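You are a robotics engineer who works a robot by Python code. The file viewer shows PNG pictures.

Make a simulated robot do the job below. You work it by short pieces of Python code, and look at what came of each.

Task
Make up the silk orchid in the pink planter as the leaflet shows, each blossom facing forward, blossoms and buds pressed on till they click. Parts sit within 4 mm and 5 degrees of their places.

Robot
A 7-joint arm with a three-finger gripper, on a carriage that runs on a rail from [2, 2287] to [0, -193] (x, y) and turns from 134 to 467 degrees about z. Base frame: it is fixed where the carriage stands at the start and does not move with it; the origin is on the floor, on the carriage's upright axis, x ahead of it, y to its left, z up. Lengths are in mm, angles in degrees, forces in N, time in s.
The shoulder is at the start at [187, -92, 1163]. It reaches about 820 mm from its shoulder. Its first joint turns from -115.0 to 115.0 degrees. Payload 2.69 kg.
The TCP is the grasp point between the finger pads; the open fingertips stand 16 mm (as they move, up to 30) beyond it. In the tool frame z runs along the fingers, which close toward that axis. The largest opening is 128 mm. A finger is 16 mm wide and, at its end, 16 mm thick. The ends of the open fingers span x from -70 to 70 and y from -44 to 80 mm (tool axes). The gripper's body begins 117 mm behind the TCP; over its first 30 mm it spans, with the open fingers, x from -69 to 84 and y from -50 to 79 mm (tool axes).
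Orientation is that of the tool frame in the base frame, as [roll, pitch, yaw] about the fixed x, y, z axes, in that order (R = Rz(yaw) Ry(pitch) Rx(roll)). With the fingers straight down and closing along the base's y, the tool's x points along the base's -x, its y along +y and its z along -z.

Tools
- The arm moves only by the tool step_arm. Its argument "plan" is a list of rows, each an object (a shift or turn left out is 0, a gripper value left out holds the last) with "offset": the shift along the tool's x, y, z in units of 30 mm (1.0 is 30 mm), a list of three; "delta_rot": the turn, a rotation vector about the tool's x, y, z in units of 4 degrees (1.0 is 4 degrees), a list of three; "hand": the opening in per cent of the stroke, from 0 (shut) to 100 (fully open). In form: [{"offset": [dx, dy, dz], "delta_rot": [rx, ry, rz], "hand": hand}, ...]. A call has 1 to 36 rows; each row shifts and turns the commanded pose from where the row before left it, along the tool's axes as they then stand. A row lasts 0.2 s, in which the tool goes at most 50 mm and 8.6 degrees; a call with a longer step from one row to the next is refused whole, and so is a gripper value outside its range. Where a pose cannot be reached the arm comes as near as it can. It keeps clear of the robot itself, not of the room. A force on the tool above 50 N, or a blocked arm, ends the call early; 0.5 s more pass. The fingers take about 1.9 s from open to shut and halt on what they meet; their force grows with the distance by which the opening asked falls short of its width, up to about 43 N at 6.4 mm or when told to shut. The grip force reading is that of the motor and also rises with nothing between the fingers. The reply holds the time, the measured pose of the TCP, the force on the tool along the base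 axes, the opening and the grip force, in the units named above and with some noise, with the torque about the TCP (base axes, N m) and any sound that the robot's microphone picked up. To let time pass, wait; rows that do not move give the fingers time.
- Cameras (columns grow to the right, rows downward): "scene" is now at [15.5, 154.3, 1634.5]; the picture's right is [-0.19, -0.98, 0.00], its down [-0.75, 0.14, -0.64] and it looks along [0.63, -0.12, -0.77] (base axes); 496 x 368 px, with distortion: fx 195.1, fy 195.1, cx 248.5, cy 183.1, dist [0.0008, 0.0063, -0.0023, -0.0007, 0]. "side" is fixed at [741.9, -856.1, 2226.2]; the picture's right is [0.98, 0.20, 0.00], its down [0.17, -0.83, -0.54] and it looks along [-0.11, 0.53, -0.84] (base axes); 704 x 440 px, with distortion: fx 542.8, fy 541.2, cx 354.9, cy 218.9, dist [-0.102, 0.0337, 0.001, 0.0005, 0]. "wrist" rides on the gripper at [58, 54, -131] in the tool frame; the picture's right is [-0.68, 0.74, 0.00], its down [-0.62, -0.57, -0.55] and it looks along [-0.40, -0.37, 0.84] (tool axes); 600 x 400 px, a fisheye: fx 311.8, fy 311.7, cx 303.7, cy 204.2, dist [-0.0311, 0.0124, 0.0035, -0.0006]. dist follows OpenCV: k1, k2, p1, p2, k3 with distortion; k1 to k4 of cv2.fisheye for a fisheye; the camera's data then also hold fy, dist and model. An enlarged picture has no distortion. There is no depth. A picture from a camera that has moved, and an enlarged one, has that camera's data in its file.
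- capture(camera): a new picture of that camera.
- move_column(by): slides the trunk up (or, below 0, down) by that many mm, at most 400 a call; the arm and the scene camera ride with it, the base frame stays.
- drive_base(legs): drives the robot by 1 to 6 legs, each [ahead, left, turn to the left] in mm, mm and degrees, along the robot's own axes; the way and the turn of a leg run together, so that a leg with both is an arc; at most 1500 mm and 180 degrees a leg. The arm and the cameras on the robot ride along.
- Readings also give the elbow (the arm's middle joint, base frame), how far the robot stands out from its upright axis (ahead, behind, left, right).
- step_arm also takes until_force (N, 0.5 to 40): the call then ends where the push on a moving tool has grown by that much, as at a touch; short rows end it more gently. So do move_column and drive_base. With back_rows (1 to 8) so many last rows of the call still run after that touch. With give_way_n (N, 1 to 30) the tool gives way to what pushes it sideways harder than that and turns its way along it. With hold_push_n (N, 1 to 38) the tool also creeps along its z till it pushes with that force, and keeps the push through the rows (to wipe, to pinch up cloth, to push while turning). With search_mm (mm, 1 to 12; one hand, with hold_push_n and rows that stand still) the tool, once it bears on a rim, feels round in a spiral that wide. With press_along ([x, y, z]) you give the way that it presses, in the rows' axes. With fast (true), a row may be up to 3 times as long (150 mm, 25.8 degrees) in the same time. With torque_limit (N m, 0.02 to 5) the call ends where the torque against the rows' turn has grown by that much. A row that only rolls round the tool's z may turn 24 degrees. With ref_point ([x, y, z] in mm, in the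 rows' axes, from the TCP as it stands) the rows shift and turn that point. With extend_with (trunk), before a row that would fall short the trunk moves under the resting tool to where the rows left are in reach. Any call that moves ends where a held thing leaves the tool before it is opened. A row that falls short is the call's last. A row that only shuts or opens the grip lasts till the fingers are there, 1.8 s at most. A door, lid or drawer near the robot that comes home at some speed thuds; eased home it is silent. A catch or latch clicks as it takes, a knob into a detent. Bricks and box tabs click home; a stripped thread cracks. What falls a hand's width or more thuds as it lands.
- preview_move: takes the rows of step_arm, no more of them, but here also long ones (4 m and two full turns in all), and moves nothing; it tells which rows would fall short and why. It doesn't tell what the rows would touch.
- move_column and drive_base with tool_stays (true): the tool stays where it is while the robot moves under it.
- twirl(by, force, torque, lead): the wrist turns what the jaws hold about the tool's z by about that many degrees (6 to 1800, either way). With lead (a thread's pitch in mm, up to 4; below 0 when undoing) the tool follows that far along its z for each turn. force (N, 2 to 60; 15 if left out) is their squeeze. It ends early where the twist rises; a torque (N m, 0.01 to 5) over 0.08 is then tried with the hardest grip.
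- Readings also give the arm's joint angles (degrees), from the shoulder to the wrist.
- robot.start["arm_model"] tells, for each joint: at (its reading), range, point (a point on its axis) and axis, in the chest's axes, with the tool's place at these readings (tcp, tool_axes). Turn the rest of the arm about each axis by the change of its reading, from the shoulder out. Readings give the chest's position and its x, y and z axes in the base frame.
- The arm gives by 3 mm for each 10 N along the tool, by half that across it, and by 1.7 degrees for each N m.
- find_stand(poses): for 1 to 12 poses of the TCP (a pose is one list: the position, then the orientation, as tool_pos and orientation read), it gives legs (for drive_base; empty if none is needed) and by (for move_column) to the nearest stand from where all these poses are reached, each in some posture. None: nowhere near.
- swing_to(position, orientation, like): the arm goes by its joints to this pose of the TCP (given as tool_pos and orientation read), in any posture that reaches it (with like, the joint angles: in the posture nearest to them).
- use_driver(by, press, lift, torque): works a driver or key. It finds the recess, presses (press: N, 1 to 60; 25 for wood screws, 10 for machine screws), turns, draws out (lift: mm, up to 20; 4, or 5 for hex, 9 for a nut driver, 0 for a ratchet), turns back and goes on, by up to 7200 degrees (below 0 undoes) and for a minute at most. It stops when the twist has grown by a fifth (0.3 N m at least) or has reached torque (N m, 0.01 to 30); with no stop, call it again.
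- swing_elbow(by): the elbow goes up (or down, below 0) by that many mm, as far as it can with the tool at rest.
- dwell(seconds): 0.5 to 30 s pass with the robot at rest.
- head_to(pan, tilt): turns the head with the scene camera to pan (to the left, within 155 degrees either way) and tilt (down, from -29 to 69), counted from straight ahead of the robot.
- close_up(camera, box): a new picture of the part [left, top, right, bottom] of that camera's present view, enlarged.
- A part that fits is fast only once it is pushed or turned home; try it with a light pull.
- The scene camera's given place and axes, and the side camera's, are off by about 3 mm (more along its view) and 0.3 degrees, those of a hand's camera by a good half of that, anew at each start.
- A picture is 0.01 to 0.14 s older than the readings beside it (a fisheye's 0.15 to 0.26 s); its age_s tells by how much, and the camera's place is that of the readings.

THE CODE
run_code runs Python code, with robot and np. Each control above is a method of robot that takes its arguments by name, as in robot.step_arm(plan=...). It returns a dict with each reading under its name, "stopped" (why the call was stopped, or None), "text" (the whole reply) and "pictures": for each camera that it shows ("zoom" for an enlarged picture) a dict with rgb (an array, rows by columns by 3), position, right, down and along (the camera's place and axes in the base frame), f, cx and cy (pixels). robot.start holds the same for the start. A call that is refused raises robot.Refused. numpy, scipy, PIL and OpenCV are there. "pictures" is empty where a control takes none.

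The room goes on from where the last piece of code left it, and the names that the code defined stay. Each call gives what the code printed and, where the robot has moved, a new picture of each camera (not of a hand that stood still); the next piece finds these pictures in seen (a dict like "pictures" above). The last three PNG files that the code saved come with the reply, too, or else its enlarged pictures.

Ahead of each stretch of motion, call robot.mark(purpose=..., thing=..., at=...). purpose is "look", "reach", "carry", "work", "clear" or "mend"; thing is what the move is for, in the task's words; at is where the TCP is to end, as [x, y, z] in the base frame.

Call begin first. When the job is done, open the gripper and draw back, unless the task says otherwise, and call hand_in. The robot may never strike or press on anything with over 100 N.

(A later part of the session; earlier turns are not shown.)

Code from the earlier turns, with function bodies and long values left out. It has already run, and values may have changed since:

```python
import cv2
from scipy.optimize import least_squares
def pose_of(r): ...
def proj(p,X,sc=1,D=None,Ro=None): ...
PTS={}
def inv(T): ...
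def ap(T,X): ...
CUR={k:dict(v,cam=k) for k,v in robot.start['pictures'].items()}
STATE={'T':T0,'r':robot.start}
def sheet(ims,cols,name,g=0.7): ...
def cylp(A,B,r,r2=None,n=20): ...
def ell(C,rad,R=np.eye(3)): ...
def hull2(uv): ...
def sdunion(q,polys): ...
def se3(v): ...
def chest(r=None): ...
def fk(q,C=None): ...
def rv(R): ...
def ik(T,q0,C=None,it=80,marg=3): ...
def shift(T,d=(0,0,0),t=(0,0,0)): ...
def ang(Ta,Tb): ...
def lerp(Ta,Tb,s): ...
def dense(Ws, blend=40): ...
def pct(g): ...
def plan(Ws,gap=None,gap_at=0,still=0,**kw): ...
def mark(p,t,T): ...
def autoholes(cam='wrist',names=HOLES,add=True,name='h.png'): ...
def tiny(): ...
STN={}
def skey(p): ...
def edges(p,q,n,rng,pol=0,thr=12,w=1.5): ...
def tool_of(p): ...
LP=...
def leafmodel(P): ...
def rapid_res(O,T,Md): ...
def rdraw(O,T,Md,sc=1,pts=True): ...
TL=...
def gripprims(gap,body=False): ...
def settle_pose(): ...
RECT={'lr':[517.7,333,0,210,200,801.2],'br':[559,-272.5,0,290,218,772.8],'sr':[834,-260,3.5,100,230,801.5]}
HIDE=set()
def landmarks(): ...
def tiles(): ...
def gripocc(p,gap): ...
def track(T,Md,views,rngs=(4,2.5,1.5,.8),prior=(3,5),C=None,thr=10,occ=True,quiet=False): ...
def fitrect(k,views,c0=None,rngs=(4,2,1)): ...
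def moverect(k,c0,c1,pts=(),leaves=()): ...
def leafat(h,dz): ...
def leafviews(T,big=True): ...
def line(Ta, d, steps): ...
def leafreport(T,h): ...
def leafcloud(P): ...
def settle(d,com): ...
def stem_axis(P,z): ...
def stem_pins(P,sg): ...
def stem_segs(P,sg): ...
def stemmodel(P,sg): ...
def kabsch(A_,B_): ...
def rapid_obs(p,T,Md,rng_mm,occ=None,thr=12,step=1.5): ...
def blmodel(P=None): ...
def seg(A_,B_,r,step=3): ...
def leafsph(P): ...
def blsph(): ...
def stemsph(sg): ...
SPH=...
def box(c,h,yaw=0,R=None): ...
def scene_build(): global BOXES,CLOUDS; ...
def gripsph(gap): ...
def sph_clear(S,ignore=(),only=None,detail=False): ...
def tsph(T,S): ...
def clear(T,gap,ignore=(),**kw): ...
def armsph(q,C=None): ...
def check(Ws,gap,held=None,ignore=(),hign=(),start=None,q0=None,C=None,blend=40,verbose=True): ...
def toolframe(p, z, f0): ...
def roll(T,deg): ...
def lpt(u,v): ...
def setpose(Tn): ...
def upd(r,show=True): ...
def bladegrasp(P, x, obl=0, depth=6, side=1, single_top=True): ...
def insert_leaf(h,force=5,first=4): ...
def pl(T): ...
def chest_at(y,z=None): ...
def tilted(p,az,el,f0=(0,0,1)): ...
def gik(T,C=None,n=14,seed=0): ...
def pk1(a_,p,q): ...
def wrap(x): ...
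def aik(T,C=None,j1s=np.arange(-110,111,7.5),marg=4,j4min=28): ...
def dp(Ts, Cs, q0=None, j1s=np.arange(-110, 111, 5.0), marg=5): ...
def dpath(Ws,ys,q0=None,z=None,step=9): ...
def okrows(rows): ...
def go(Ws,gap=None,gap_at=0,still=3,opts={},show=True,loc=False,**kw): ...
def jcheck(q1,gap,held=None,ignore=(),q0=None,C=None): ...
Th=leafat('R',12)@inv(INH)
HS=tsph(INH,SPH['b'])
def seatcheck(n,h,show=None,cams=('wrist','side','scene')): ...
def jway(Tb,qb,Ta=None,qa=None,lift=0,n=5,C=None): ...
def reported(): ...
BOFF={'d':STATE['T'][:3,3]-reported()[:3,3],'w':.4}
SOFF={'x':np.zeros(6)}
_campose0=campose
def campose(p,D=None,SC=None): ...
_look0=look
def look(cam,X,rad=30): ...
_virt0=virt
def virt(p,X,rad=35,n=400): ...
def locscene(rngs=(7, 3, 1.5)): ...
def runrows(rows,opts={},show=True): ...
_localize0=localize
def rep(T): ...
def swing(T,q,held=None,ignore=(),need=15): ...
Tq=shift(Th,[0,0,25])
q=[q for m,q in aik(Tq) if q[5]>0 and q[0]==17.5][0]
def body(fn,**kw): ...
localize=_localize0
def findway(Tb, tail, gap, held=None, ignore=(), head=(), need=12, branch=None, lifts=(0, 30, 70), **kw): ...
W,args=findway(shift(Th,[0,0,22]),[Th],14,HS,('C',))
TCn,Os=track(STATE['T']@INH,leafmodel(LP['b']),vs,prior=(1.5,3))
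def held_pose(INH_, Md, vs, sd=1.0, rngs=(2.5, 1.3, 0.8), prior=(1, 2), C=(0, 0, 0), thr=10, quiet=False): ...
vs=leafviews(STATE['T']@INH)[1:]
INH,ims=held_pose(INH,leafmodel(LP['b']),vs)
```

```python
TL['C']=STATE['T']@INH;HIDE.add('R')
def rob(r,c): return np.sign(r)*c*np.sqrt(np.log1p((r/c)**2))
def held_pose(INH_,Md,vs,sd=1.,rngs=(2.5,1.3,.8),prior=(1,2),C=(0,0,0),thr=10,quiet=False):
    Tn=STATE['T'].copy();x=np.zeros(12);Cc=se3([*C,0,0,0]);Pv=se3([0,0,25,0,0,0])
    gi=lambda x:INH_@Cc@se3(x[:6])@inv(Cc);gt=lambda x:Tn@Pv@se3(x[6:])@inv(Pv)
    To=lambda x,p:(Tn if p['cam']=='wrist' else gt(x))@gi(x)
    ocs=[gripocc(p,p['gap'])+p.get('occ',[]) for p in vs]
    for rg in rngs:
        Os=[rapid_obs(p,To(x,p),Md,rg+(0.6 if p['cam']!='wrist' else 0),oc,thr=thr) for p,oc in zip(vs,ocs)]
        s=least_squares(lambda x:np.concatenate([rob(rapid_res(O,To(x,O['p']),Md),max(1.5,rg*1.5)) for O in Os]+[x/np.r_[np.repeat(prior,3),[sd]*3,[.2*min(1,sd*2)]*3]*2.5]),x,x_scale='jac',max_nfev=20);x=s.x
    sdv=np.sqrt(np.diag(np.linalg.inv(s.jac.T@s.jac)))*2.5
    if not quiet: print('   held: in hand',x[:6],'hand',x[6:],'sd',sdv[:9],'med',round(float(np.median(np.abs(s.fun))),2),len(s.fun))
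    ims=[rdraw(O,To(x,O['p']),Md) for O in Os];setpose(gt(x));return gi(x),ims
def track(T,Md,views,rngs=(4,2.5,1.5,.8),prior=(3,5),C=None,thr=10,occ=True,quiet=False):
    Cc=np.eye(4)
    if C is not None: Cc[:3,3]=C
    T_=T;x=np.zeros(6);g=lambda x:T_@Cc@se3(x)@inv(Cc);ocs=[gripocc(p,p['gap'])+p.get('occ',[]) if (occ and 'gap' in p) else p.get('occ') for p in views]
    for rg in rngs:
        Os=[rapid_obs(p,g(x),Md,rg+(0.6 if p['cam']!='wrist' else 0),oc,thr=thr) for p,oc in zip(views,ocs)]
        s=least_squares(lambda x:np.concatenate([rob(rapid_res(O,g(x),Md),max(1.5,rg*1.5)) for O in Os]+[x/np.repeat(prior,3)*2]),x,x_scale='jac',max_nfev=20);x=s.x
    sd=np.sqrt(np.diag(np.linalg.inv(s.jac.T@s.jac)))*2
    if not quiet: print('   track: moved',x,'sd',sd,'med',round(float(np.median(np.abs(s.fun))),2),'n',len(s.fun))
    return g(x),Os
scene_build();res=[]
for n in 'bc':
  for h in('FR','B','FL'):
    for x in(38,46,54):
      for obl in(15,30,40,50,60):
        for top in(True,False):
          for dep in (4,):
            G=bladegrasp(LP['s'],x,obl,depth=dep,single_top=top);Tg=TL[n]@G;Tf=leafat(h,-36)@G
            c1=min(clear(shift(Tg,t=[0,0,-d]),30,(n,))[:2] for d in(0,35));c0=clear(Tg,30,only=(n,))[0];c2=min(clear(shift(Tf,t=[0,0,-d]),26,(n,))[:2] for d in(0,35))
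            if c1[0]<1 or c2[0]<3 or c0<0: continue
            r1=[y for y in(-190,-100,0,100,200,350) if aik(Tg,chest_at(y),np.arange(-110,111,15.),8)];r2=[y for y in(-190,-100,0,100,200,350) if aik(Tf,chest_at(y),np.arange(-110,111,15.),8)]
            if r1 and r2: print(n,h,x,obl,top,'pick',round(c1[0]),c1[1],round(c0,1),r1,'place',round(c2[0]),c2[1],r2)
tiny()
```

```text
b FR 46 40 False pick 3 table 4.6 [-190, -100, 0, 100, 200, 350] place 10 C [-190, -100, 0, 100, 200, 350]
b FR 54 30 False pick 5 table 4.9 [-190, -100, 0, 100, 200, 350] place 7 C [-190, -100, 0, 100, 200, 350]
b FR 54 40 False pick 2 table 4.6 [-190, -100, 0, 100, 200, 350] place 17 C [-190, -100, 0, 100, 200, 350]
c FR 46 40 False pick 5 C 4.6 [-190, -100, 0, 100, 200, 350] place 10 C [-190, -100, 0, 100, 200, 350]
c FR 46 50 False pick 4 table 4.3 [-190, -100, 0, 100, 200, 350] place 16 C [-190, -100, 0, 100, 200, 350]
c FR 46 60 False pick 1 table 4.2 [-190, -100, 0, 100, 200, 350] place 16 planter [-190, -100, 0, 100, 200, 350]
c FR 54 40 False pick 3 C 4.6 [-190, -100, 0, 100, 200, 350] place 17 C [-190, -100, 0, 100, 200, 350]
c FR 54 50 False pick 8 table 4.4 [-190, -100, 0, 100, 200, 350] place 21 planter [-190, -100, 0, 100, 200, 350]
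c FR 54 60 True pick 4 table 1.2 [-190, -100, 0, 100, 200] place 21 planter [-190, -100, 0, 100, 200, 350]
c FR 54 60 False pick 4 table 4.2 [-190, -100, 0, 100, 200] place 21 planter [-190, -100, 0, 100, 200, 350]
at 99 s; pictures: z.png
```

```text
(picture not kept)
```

```python
for n in 'cb':
  for h in('B','FL'):
    for x in(40,48,56):
      for obl in(30,40,50,60,70):
        for top in(True,False):
            G=bladegrasp(LP['s'],x,obl,depth=4,single_top=top);Tg=TL[n]@G;Tf=leafat(h,-36)@G
            c1=min(clear(shift(Tg,t=[0,0,-d]),30,(n,))[:2] for d in(0,35));c0=clear(Tg,30,only=(n,))[0];c2=min(clear(shift(Tf,t=[0,0,-d]),26,(n,))[:2] for d in(0,35))
            if c1[0]<1 or c2[0]<3 or c0<0: continue
            ys=(-190,-100,0,100,200,350);r1=[y for y in ys if aik(Tg,chest_at(y,1000),np.arange(-110,111,7.5),8)];r2=[y for y in ys if aik(Tf,chest_at(y,1000),np.arange(-110,111,7.5),8)]
            print(n,h,x,obl,top,'pick',round(c1[0]),c1[1],round(c0,1),r1,'place',round(c2[0]),c2[1],r2,ap(Tf,[0,0,-280]).round())
tiny()
```

```text
c B 40 40 False pick 5 table 4.8 [-190, -100, 0, 100, 200, 350] place 14 stem_g [] [ 802. -269.  950.]
c B 40 50 False pick 2 table 4.5 [-190, -100, 0, 100, 200, 350] place 21 planter [] [ 759. -297.  962.]
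c B 48 40 False pick 4 C 4.6 [-190, -100, 0, 100, 200, 350] place 11 stem_g [] [ 799. -284.  925.]
c B 48 50 False pick 5 table 4.3 [-190, -100, 0, 100, 200, 350] place 25 stem_g [] [ 756. -314.  933.]
c B 48 60 False pick 2 table 4.1 [-190, -100, 0, 100, 200, 350] place 28 planter [-190] [ 708. -336.  938.]
c B 56 40 False pick 2 C 4.6 [-190, -100, 0, 100, 200, 350] place 7 stem_g [] [ 797. -296.  894.]
c B 56 50 False pick 8 table 4.4 [-190, -100, 0, 100, 200, 350] place 10 stem_g [] [ 754. -327.  895.]
c B 56 60 True pick 4 table 2.5 [-190, -100, 0, 100, 200, 350] place 3 U2 [] [ 706. -349.  890.]
c B 56 60 False pick 5 table 4.2 [-190, -100, 0, 100, 200, 350] place 9 U2 [] [ 706. -349.  896.]
c B 56 70 True pick 2 table 4.0 [-190, -100, 0, 100, 200] place 8 U2 [-190, -100] [ 655. -363.  891.]
c B 56 70 False pick 3 table 4.2 [-190, -100, 0, 100, 200] place 13 U2 [-190, -100] [ 655. -363.  897.]
c FL 40 40 False pick 5 table 4.8 [-190, -100, 0, 100, 200, 350] place 4 B [350] [719. 392. 950.]
c FL 40 50 False pick 2 table 4.5 [-190, -100, 0, 100, 200, 350] place 10 B [] [770. 381. 962.]
c FL 48 40 False pick 4 C 4.6 [-190, -100, 0, 100, 200, 350] place 11 B [] [732. 400. 925.]
c FL 48 50 False pick 5 table 4.3 [-190, -100, 0, 100, 200, 350] place 15 leaflet [] [784. 391. 933.]
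c FL 56 40 False pick 2 C 4.6 [-190, -100, 0, 100, 200, 350] place 6 red [] [742. 407. 894.]
b B 40 40 False pick 4 table 4.8 [-190, -100, 0, 100, 200, 350] place 14 stem_g [] [ 802. -269.  950.]
b B 48 40 False pick 3 table 4.6 [-190, -100, 0, 100, 200, 350] place 11 stem_g [] [ 799. -284.  925.]
b B 56 40 False pick 2 table 4.6 [-190, -100, 0, 100, 200, 350] place 7 stem_g [] [ 797. -296.  894.]
b FL 40 40 False pick 4 table 4.8 [-190, -100, 0, 100, 200, 350] place 4 B [350] [719. 392. 950.]
b FL 48 40 False pick 3 table 4.6 [-190, -100, 0, 100, 200, 350] place 11 B [] [732. 400. 925.]
b FL 56 30 False pick 5 table 5.0 [-190, -100, 0, 100, 200, 350] place 5 red [200, 350] [689. 407. 893.]
b FL 56 40 False pick 2 table 4.6 [-190, -100, 0, 100, 200, 350] place 6 red [] [742. 407. 894.]
at 99 s; pictures: z.png
```

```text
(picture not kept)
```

```python
Gb=bladegrasp(LP['s'],50,37,depth=4,single_top=False);Tg=TL['b']@Gb;Tp=shift(Tg,t=[0,0,-42])
print(clear(Tg,30,detail=True),clear(leafat('FR',-36)@Gb,26,('b',),detail=True))
T1=shift(STATE['T'],t=[0,0,-50]);T2_=shift(T1,[-15,0,75])
W,args=findway(shift(Tp,t=[0,0,-20]),[Tp],30,head=[T1,T2_],need=12);args['v'][1]=28
check(W+[Tg],30,blend=args['blend']+[3])
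mark('clear','big leaf',T1)
runrows([{'hand':pct(30)},{'offset':[0,0,0]}],show=False)
mark('reach','small leaf',Tg)
go(W,loc=True,**args)
vs=leafviews(TL['b'],False)[1:];TL['b'],Os=track(TL['b'],leafmodel(LP['s']),vs,prior=(1.5,2))
sheet([cv2.resize(rdraw(O,TL['b'],leafmodel(LP['s'])),(450,450)) for O in Os]+seatcheck('C','R',cams=('side','scene'))[:1],4,'a.png')
```

```text
{'table': 3.6, 'lr': 14.8, 'b': 4.7, 'C': 11.0} {'C': 11.9}
   way 17 clear 15 C [[640.0, -58.0, 1006.0], [637.0, -149.0, 967.0], [513.0, -138.0, 882.0], [405.0, 3.0, 832.0], [411.0, 146.0, 847.0]]
  leg 0 {'hand': (4.0, 'C', 0.38), 'arm': (39.9, 'peg11', 0.51)}
  leg 1 {'hand': (14.9, 'peg10', 1.08)}
  leg 2 {}
  leg 3 {}
  leg 4 {}
  leg 5 {'hand': (32.2, 'c', 5.99)}
  leg 6 {'hand': (14.6, 'C', 6.64)}
  leg 7 {'hand': (20.3, 'b', 7.92)}
  leg 8 {'hand': (3.6, 'table', 9.0)}
  ik err 0.2 q [-81. 109.  71. 111.  74.  48.   9.]
t 106.4 pos [570.3, -142.5, 921.7] F [0.7, 0.8, 0.3] M [0.0, -0.01, -0.01] gap 29.4 gf 0.1 q [-51, 87, 53, 130, 10, -63, 9] 
t 112.1 pos [419.1, 157.9, 831.4] F [0.05, 0.18, 0.1] M [-0.01, 0.01, 0.01] gap 29.4 gf 0.0 q [-76, 109, 64, 118, 69, 47, 8] 
   seen: shift [0.45 0.24 0.52] [-0.65  0.16  0.03] sd [0.25 0.37 0.91] n 115 / 119 lr:91 lr4:24
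   pose [417.26 158.41 832.77] err [1.32 0.45 0.4 ] [-0.71  0.17 -0.06]
   track: moved [-0.45 -2.17 -0.38  2.39 -0.18  2.14] sd [0.12 0.2  0.07 0.14 0.1  0.26] med 1.06 n 422
R top-hole [-1.27 -0.37 23.98] tip depth 35.59222987184103 rot err [ 0.48 -1.73  0.57]
at 112 s; pictures: scene, wrist, side, z.png, a.png
```

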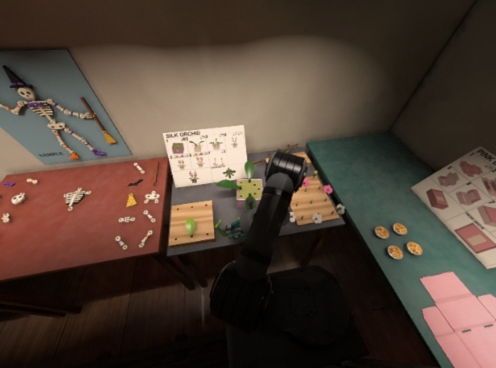

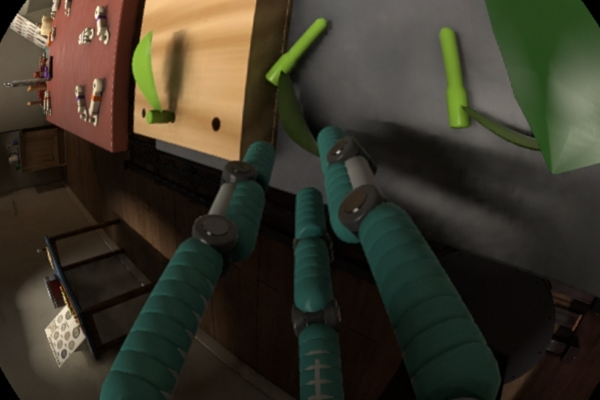

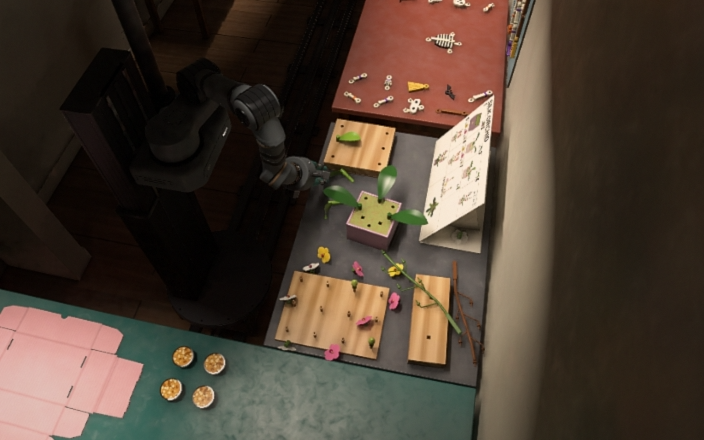

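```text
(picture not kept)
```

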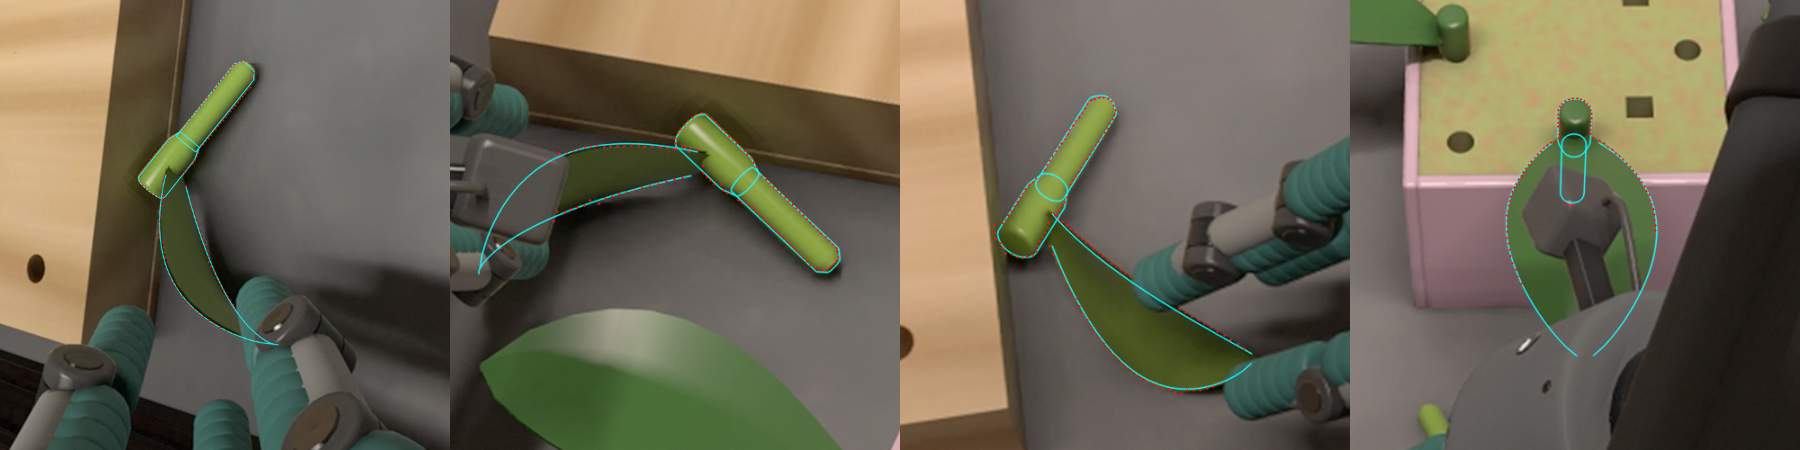

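```python
scene_build()
for dep in(4,2,0):
    Gb=bladegrasp(LP['s'],50,37,depth=dep,single_top=False);Tg=TL['b']@Gb;c=clear(Tg,30,detail=True);print(dep,c)
    if c['table']>3: break
runrows(plan([Tg],v=14)+[{'hand':pct(4)}]+[{'offset':[0,0,0]}]*2)
vs=leafviews(TL['b'],False)[1:];INH,ims=held_pose(inv(STATE['T'])@TL['b'],leafmodel(LP['s']),vs,rngs=(6,4,2.5,1.5,.8),prior=(4,8),sd=.6,C=(45,0,10))
sheet([cv2.resize(i,(500,500)) for i in ims],3,'a.png')
```

```text
4 {'table': 2.6, 'lr': 13.5, 'b': 4.7}
2 {'table': 4.1, 'lr': 14.6, 'b': 4.7}
t 114.8 pos [427.3, 182.5, 802.1] F [0.35, -1.68, 0.19] M [-0.06, 0.02, -0.1] gap 12.7 gf 33.8 q [-82, 108, 69, 114, 80, 45, 5] 
   held: in hand [ 0.57  0.89  0.96 -1.86 -0.11 -3.62] hand [-0.29 -0.26  0.5   0.08 -0.05 -0.01] sd [0.28 0.53 0.18 0.34 0.21 0.42 0.19 0.22 0.47] med 0.97 354
at 115 s; pictures: scene, wrist, side, z.png, a.png
```

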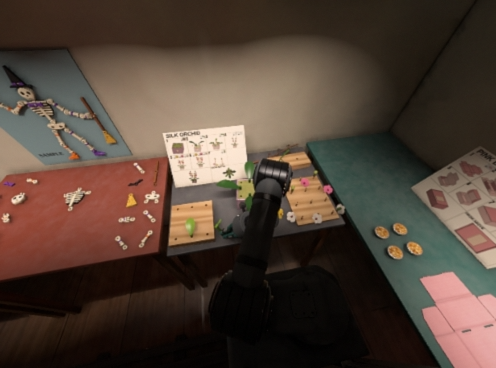

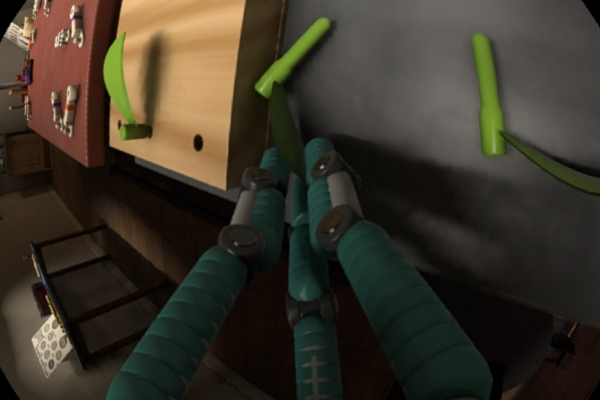

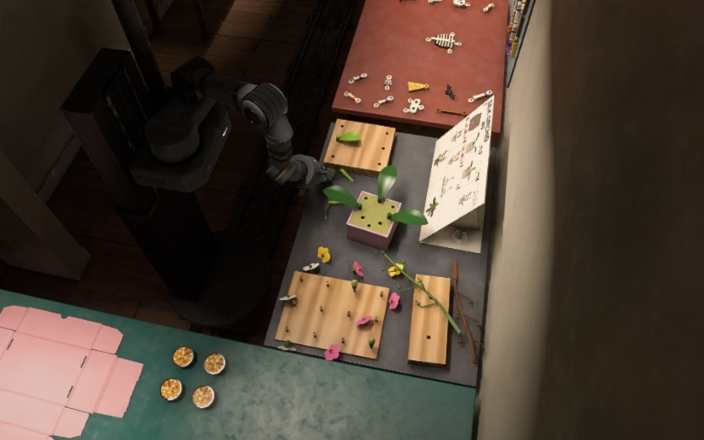

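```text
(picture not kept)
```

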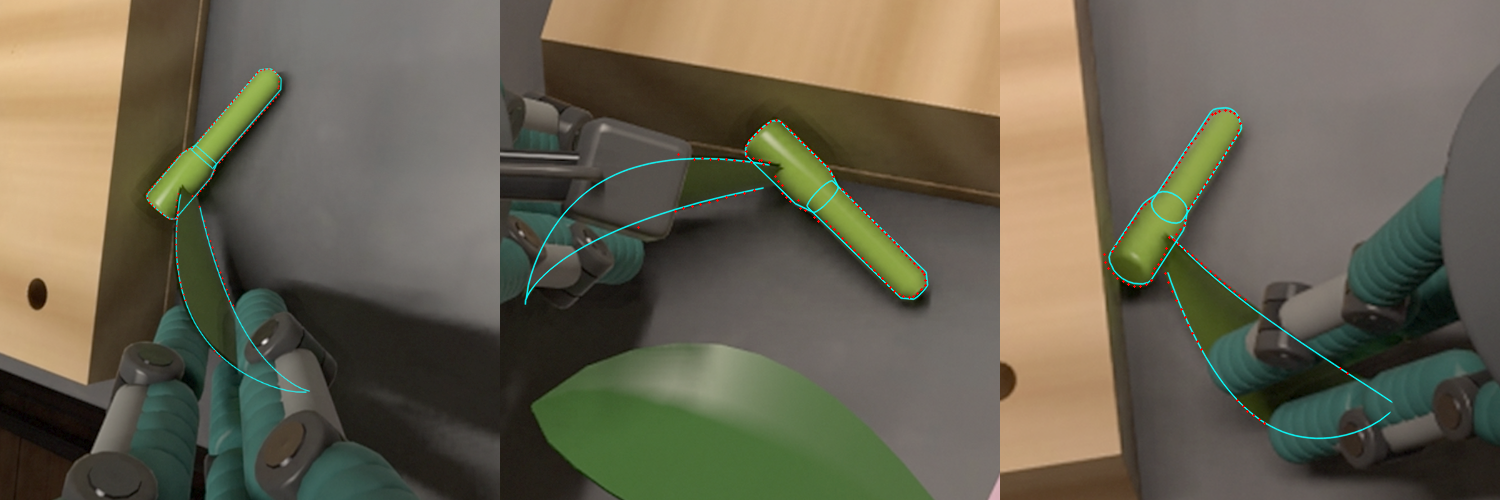

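```python
HS=tsph(INH,SPH['s']);Th=leafat('FR',12)@inv(INH);print(clear(leafat('FR',-36)@inv(INH),26,('b',),detail=True))
for sg in(1,-1): print([(round(m),q.round().tolist()) for m,q in aik(Th) if q[5]*sg>0][:12:4])
T1=shift(STATE['T'],[-8,-4,70])
W,args=findway(shift(Th,[0,0,22]),[Th],13,HS,('b',),head=[T1]);check(W,13,HS,('b',),blend=args['blend']);print(len(plan(W,**args)));tiny()
```

```text
{'C': 9.3}
[(17, [32.0, -106.0, 81.0, 127.0, -147.0, 113.0, 86.0]), (15, [48.0, -117.0, 79.0, 119.0, -149.0, 110.0, 78.0]), (10, [-102.0, 112.0, 80.0, 123.0, 118.0, 135.0, 41.0])]
[(23, [40.0, -112.0, 80.0, 123.0, 105.0, -112.0, -26.0]), (16, [25.0, -100.0, 83.0, 131.0, 110.0, -115.0, -14.0]), (10, [-102.0, 112.0, 80.0, 123.0, 39.0, -135.0, -38.0])]
   way 0 clear 21 planter [[530.0, 127.0, 960.0]]
  leg 0 {'hand': (8.0, 'table', 0.0), 'held': (-1.4, 'table', 0.0)}
  leg 1 {'hand': (37.8, 'C', 1.56), 'held': (21.2, 'planter', 1.57)}
  leg 2 {'hand': (39.1, 'C', 3.0), 'held': (8.6, 'planter', 3.0)}
  ik err 0.2 q [-88. 100.  83. 131.  97. 156.  20.]
27
at 115 s; pictures: scene, wrist, side, z.png
```

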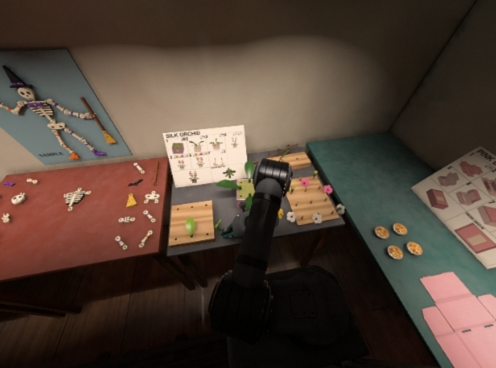

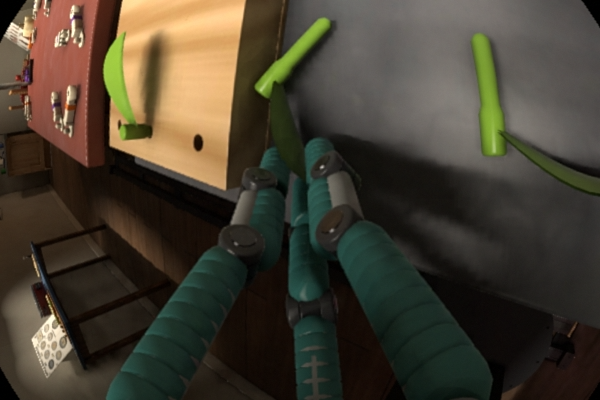

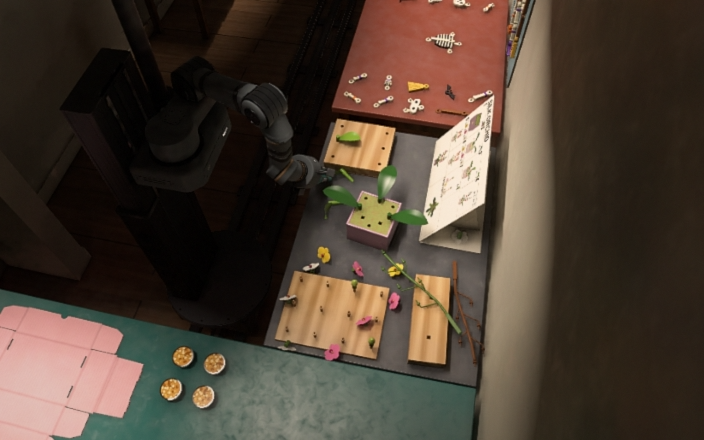

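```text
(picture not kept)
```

```python
print(okrows(plan(W+[shift(Th,[0,0,-50])],v=20,w=6.5,blend=10)))
mark('carry','small leaf',leafat('FR',-35)@inv(INH))
go(W,loc=True,**args)
vs=leafviews(STATE['T']@INH,False);INH,ims=held_pose(INH,leafmodel(LP['s']),vs,rngs=(4,2.5,1.3,.8),prior=(2,4),C=(45,0,10))
print(ap(STATE['T']@INH,[0,0,-59.6])-PTS['FR']);leafreport(STATE['T']@INH,'FR');autoholes('side',['FL','FR','SL','SR','B'],False,None)
sheet([cv2.resize(i,(480,480)) for i in ims],4,'a.png')
```

```text
(True, 'every row is in reach')
t 120.9 pos [530.8, 125.3, 940.0] F [-0.26, 0.24, -0.47] M [0.0, 0.0, 0.0] gap 12.7 gf 33.5 q [-90, 102, 83, 129, 102, 151, 26] 
   seen: shift [ 0.34 -0.48  1.06] [0.41 0.2  0.12] sd [0.18 0.11 0.42] n 213 / 214 FL:21 FR:23 lr:96 lr1:24 lr2:23 lr3:26
   pose [530.34 126.14 939.38] err [ 0.45 -1.04  1.51] [0.62 0.21 0.14]
   held: in hand [-0.48  1.13 -0.1  -0.83  0.77  2.  ] hand [-0.21 -0.38  0.38  0.05 -0.01  0.01] sd [0.25 0.42 0.1  0.19 0.13 0.24 0.23 0.43 0.46] med 0.61 380
[ 2.75 -0.16 13.79]
FR top-hole [ 1.74 -0.68 73.37] tip depth -13.78581940066158 rot err [ 0.49 -0.98  2.14]
[('FL', [0.09, -0.11], 10.71), ('SL', [0.1, -0.09], 10.63), ('SR', [0.13, -0.12], 10.64), ('B', [0.12, -0.1], 10.72)]
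at 121 s; pictures: scene, wrist, side, z.png, a.png
```

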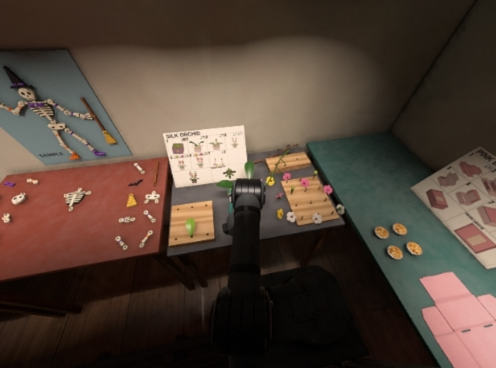

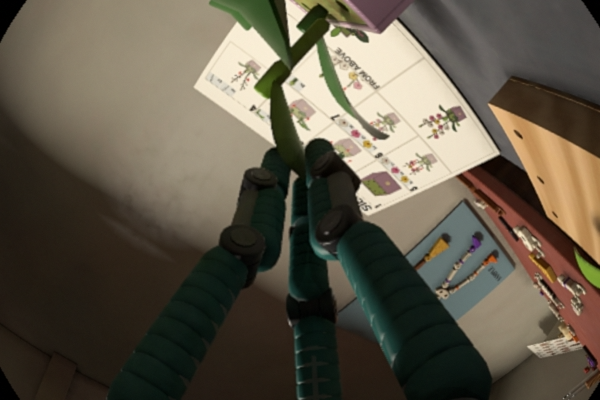

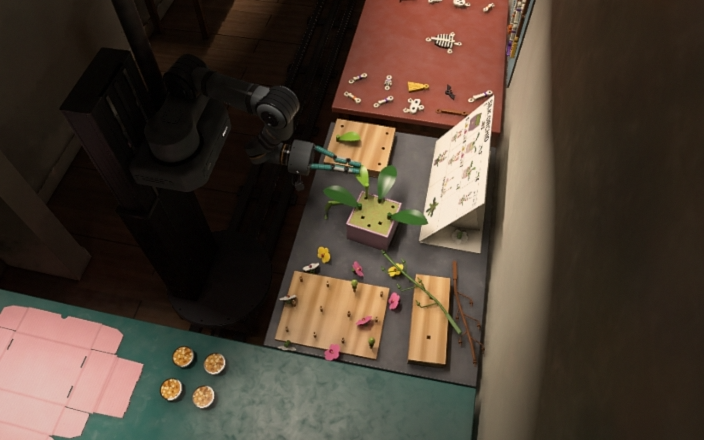

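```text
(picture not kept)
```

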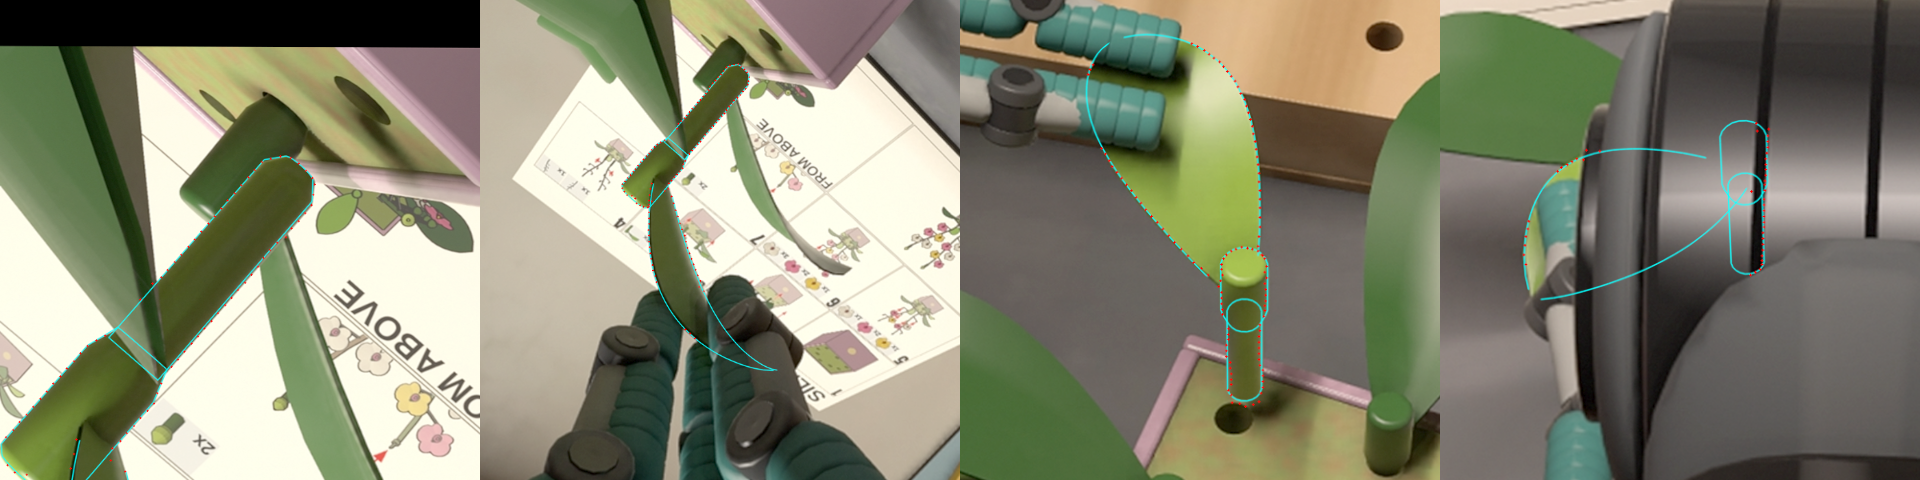

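```python
_gripocc0=gripocc
def gripocc(p,gap):
    out=_gripocc0(p,gap)
    if p['cam']!='wrist' and 'q' in p:
        F,P,A=fk(p['q'],p['C']);Ro=campose(p)
        for g in(cylp(P[2],P[3],58),ell(P[3],[78]*3),cylp(P[3],P[5],52),ell(P[5],[56]*3),ell(ap(p['Ttool'],[58,54,-140]),[22]*3),ell(ap(p['Ttool'],[-58,0,-160]),[28]*3)):
            g=g[(g-Ro[1])@Ro[0][:,2]>20]
            if len(g)>5: out.append(hull2(proj(p,g,Ro=Ro)))
    return out
def sideview(cam,X,rad,n=500):
    p=look(cam,X,rad*1.1)
    if p is None: return None
    p=virt(p,X,rad,n);p['Ttool']=STATE['T'].copy();p['gap']=STATE['r']['finger_gap'];p['q']=STATE['r']['joint angles'];p['C']=chest();return p
cs=[clear(leafat('FR',dz)@inv(INH),13,('b',))[:2] for dz in range(10,-40,-6)];print([(round(c[0]),c[1]) for c in cs])
if min(c[0] for c in cs)>4:
    insert_leaf('FR')
    vs=leafviews(STATE['T']@INH,False)[1:];INH,ims=held_pose(INH,leafmodel(LP['s']),vs,C=(45,0,10),prior=(.5,1));leafreport(STATE['T']@INH,'FR')
    sheet([cv2.resize(i,(480,480)) for i in ims],3,'a.png')
```

```text
[(41, 'C'), (39, 'C'), (35, 'C'), (31, 'C'), (27, 'C'), (23, 'C'), (20, 'C'), (18, 'C'), (17, 'C')]
t 125.6 pos [529.6, 128.9, 889.5] F [0.2, 0.2, -0.2] M [-0.01, 0.0, 0.02] gap 12.7 gf 33.4 q [-90, 99, 91, 121, 109, 150, 30] 
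STOPPED stopped in row 21: the force on the tool changed by as much as was ask
depth 37.35658437384927
   held: in hand [-0.02 -0.11 -0.2   0.74  0.58 -0.1 ] hand [-1.32 -0.83  1.01  0.05 -0.08  0.02] sd [0.24 0.37 0.12 0.31 0.2  0.25 0.52 0.88 0.42] med 0.59 176
FR top-hole [-0.37 -0.27 23.33] tip depth 36.26047561291364 rot err [-0.79 -0.1  -0.19]
at 126 s; pictures: scene, wrist, side, z.png, a.png
```

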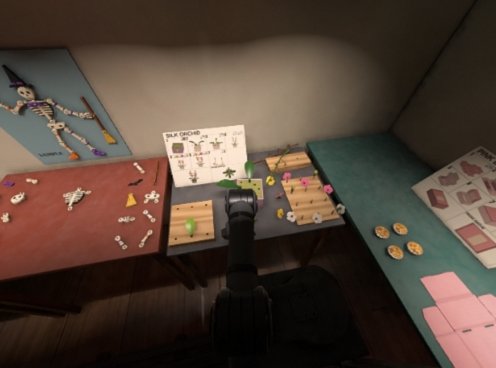

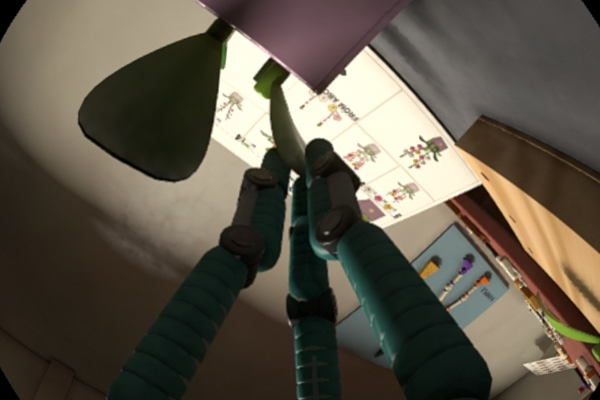

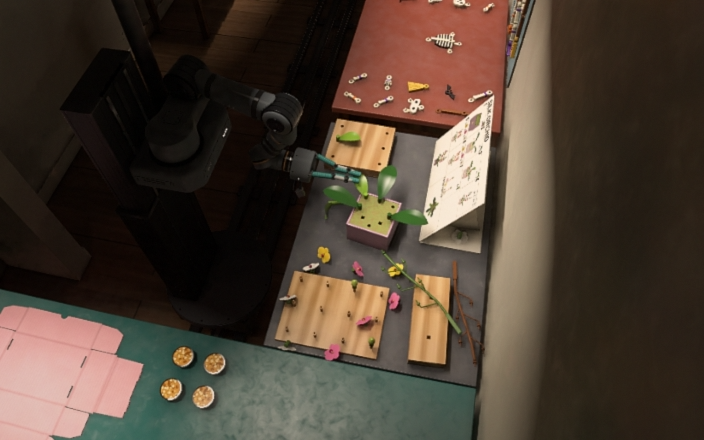

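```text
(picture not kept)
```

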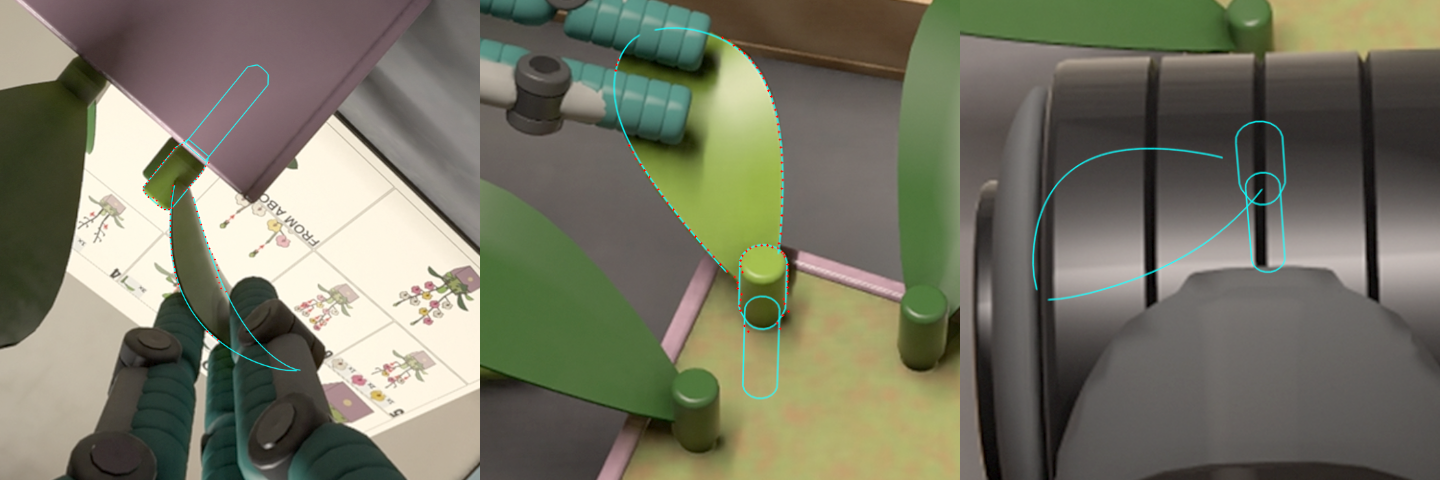

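```python
TL['b']=STATE['T']@INH;HIDE.add('FR')
RREF={'lr':np.array([516.94,336.95,-.67])}
def refit_rack(k,pts=(),leaves=()):
    c=RECT[k];p=sideview('side',[c[0],c[1],c[5]],190,900);c1,med,n=fitrect(k,[p]);print(k,'side fit',c1[:3],med,n,'was',RREF.get(k))
    if k in RREF and n>60: D=moverect(k,RREF[k],c1[:3],pts,leaves)
    RREF[k]=c1[:3];return c1
refit_rack('lr',['lr1','lr2','lr3','lr4'],['a']);refit_rack('br');refit_rack('sr');scene_build()
def knobpinch(k): return roll(toolframe([-6.7,0,10.5],[0,0,-1],[-1,0,0]),120*k)
T1=shift(STATE['T'],t=[0,0,-42]);q0=STATE['r']['joint angles']
for k in range(3):
    G=knobpinch(k);Tg=TL['a']@G;Tf=leafat('FL',-36)@G
    print(k,round(ang(T1,Tg)),clear(Tf,26,('a',),detail=True),dpath([STATE['T'],T1,shift(T1,[0,20,60]),shift(Tg,[0,0,60]),Tg,shift(Tg,[0,0,120]),shift(Tf,[0,0,60]),Tf],[0]*8,q0))
tiny()
```

```text
lr side fit [516.85 337.29  -0.76] 0.35 148 was [516.94 336.95  -0.67]
br side fit [ 559.16 -272.78   -0.07] 0.25 170 was None
sr side fit [ 830.87 -243.02    3.56] 0.29 176 was None
0 85 {'planter': 1.4, 'A': 10.7, 'B': 11.3} None
1 133 {'planter': 1.4, 'A': 10.7, 'B': 11.3} None
2 141 {'planter': 1.4, 'A': 10.7, 'B': 11.3} [(7, [-5.0, -2.0, 58.0, 77.0, -14.0, 52.0, 108.0], None)]
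at 126 s; pictures: z.png
```

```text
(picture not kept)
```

```python
def knobpinch(k): return roll(toolframe([-6.7,0,12],[0,0,-1],[-1,0,0]),120*k)
def waylen(W): 
    D,_=dense([STATE['T']]+list(W),60);return round(sum(np.linalg.norm(b_[:3,3]-a_[:3,3]) for a_,b_ in zip(D,D[1:]))),round(sum(ang(a_,b_) for a_,b_ in zip(D,D[1:])))
opts_={}
for k in range(3):
    G=knobpinch(k);Tg=TL['a']@G;Tp=shift(Tg,[0,0,28]);Tf=leafat('FL',-36)@G
    print(k,[[(round(m),q.round().tolist()) for m,q in aik(T) if q[5]*sg>0][:1] for T in(Tg,Tf) for sg in(1,-1)])
    try:
        W,args=findway(shift(Tp,[0,0,30]),[Tp],28,head=[T1],need=10);opts_[k]=(W,args);print('     ',waylen(W))
    except RuntimeError as e: print(e)
```

```text
0 [[(61, [10.0, -68.0, 61.0, 85.0, -7.0, 41.0, -45.0])], [], [(45, [18.0, -32.0, 61.0, 69.0, -15.0, 58.0, -127.0])], [(6, [40.0, -59.0, 74.0, 41.0, -158.0, -77.0, 96.0])]]
   way 5 clear 15 C [[477.0, 234.0, 962.0], [423.0, 302.0, 998.0], [377.0, 321.0, 983.0], [382.0, 319.0, 935.0], [432.0, 338.0, 897.0]]
      (439, 312)
1 [[(61, [10.0, -68.0, 61.0, 85.0, -7.0, 41.0, 75.0])], [(6, [40.0, -99.0, 79.0, 41.0, -158.0, -72.0, -71.0])], [(53, [-5.0, -2.0, 58.0, 77.0, -14.0, 52.0, -12.0])], [(6, [40.0, -59.0, 74.0, 41.0, -158.0, -77.0, -144.0])]]
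   way 5 clear 15 C [[478.0, 231.0, 963.0], [425.0, 300.0, 1000.0], [380.0, 322.0, 983.0], [383.0, 323.0, 934.0], [432.0, 338.0, 897.0]]
      (434, 240)
2 [[(10, [-95.0, 71.0, 62.0, 83.0, -10.0, 44.0, 162.0])], [(6, [40.0, -99.0, 79.0, 41.0, -158.0, -72.0, 49.0])], [(53, [-5.0, -2.0, 58.0, 77.0, -14.0, 52.0, 108.0])], [(6, [40.0, -59.0, 74.0, 41.0, -158.0, -77.0, -24.0])]]
   way 1 clear 14 C [[461.0, 234.0, 926.0], [432.0, 338.0, 897.0]]
      (289, 141)
at 126 s; pictures: scene, wrist, side
```

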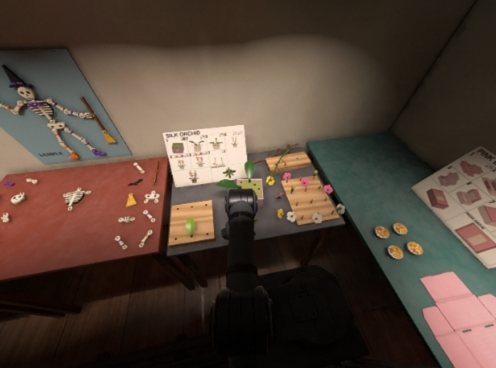

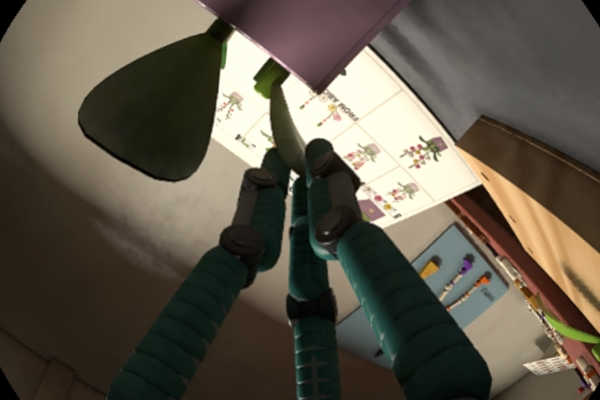

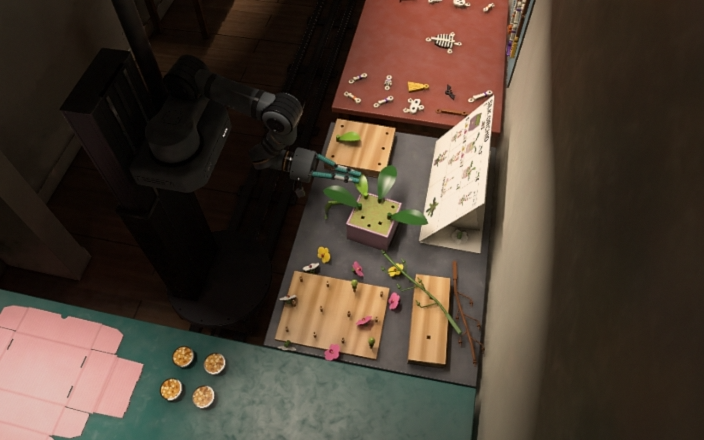

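```python
import inspect
W,args=opts_[2]
mark('clear','small leaf',W[0]);runrows([{'hand':pct(28)},{'offset':[0,0,0]}])
mark('reach','small leaf',TL['a']@knobpinch(2));go(W,loc=True,**args)
print(STATE['r']['finger_gap'],STATE['r']['joint angles'])
vs=leafviews(TL['a'],False);Md=leafmodel(LP['s'])
T,Os=track(TL['a'],Md,vs,prior=(1,2),C=[0,0,-42],quiet=True)
print(T[:3,3]-TL['a'][:3,3],np.degrees(rv(T[:3,:3]@TL['a'][:3,:3].T)))
Ta_=T
sheet([cv2.resize(rdraw(O,T,Md),(450,450)) for O in Os]+seatcheck('b','FR',cams=('side','scene')),3,'a.png')
print(inv(STATE['T'])@T@knobpinch(2))
```

```text
t 126.5 pos [529.6, 128.8, 889.5] F [0.1, 0.0, 0.06] M [0.02, 0.02, 0.01] gap 28.2 gf 0.1 q [-90, 99, 91, 121, 109, 150, 30] 
t 131.7 pos [439.4, 311.5, 901.9] F [-0.2, -0.1, 0.1] M [0.03, -0.01, 0.02] gap 28.2 gf 0.0 q [-38, 2, 36, 131, 64, 7, 131] {'out of reach, approached as far as the arm can': "row 23 (row 23: the arm can't take that pose from this posture; short by 8.0 mm and 5.0 degrees)"}
STOPPED reach
   seen: shift [ 0.35 -1.15 -0.2 ] [-0.49  0.03 -0.32] sd [0.41 0.32 0.4 ] n 134 / 136 lr:88 lr1:24 lr4:22
   pose [439.86 310.97 902.11] err [  7.57 -27.49  34.84] [ 10.17  -5.96 -13.11]
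28.2 [-37.6, 2.4, 36.0, 131.3, 64.0, 7.2, 131.4]
[0.23 0.13 0.44] [0.01 1.52 0.84]
FR top-hole [ 0.  0. 24.] tip depth 35.60000000000002 rot err [0. 0. 0.]
[[  0.95   0.24  -0.19  -7.53]
 [ -0.22   0.97   0.12 -19.3 ]
 [  0.22  -0.07   0.97  65.21]
 [  0.     0.     0.     1.  ]]
at 132 s; pictures: scene, wrist, side, z.png, a.png
```

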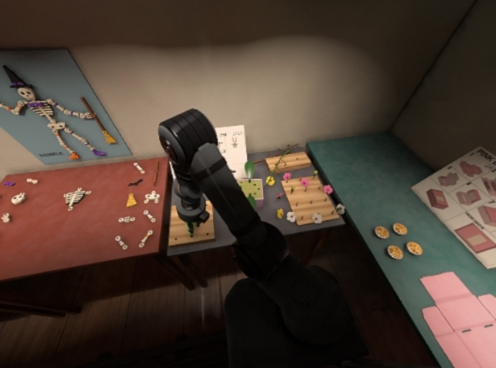

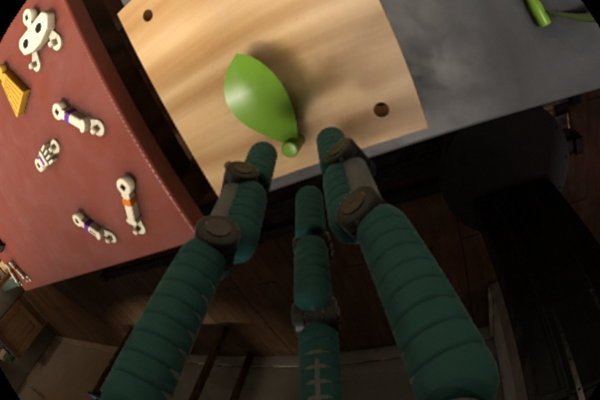

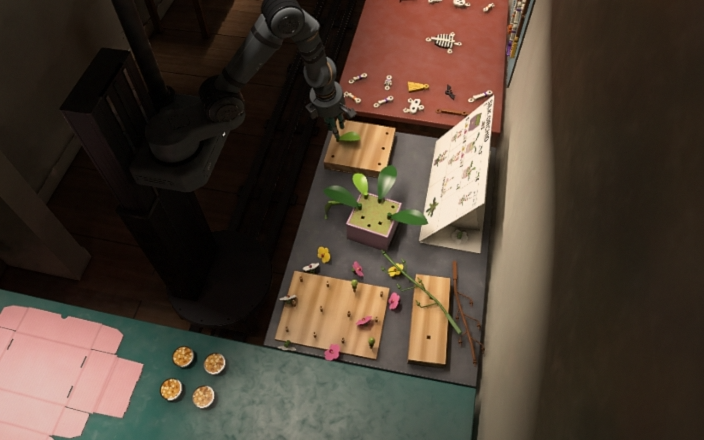

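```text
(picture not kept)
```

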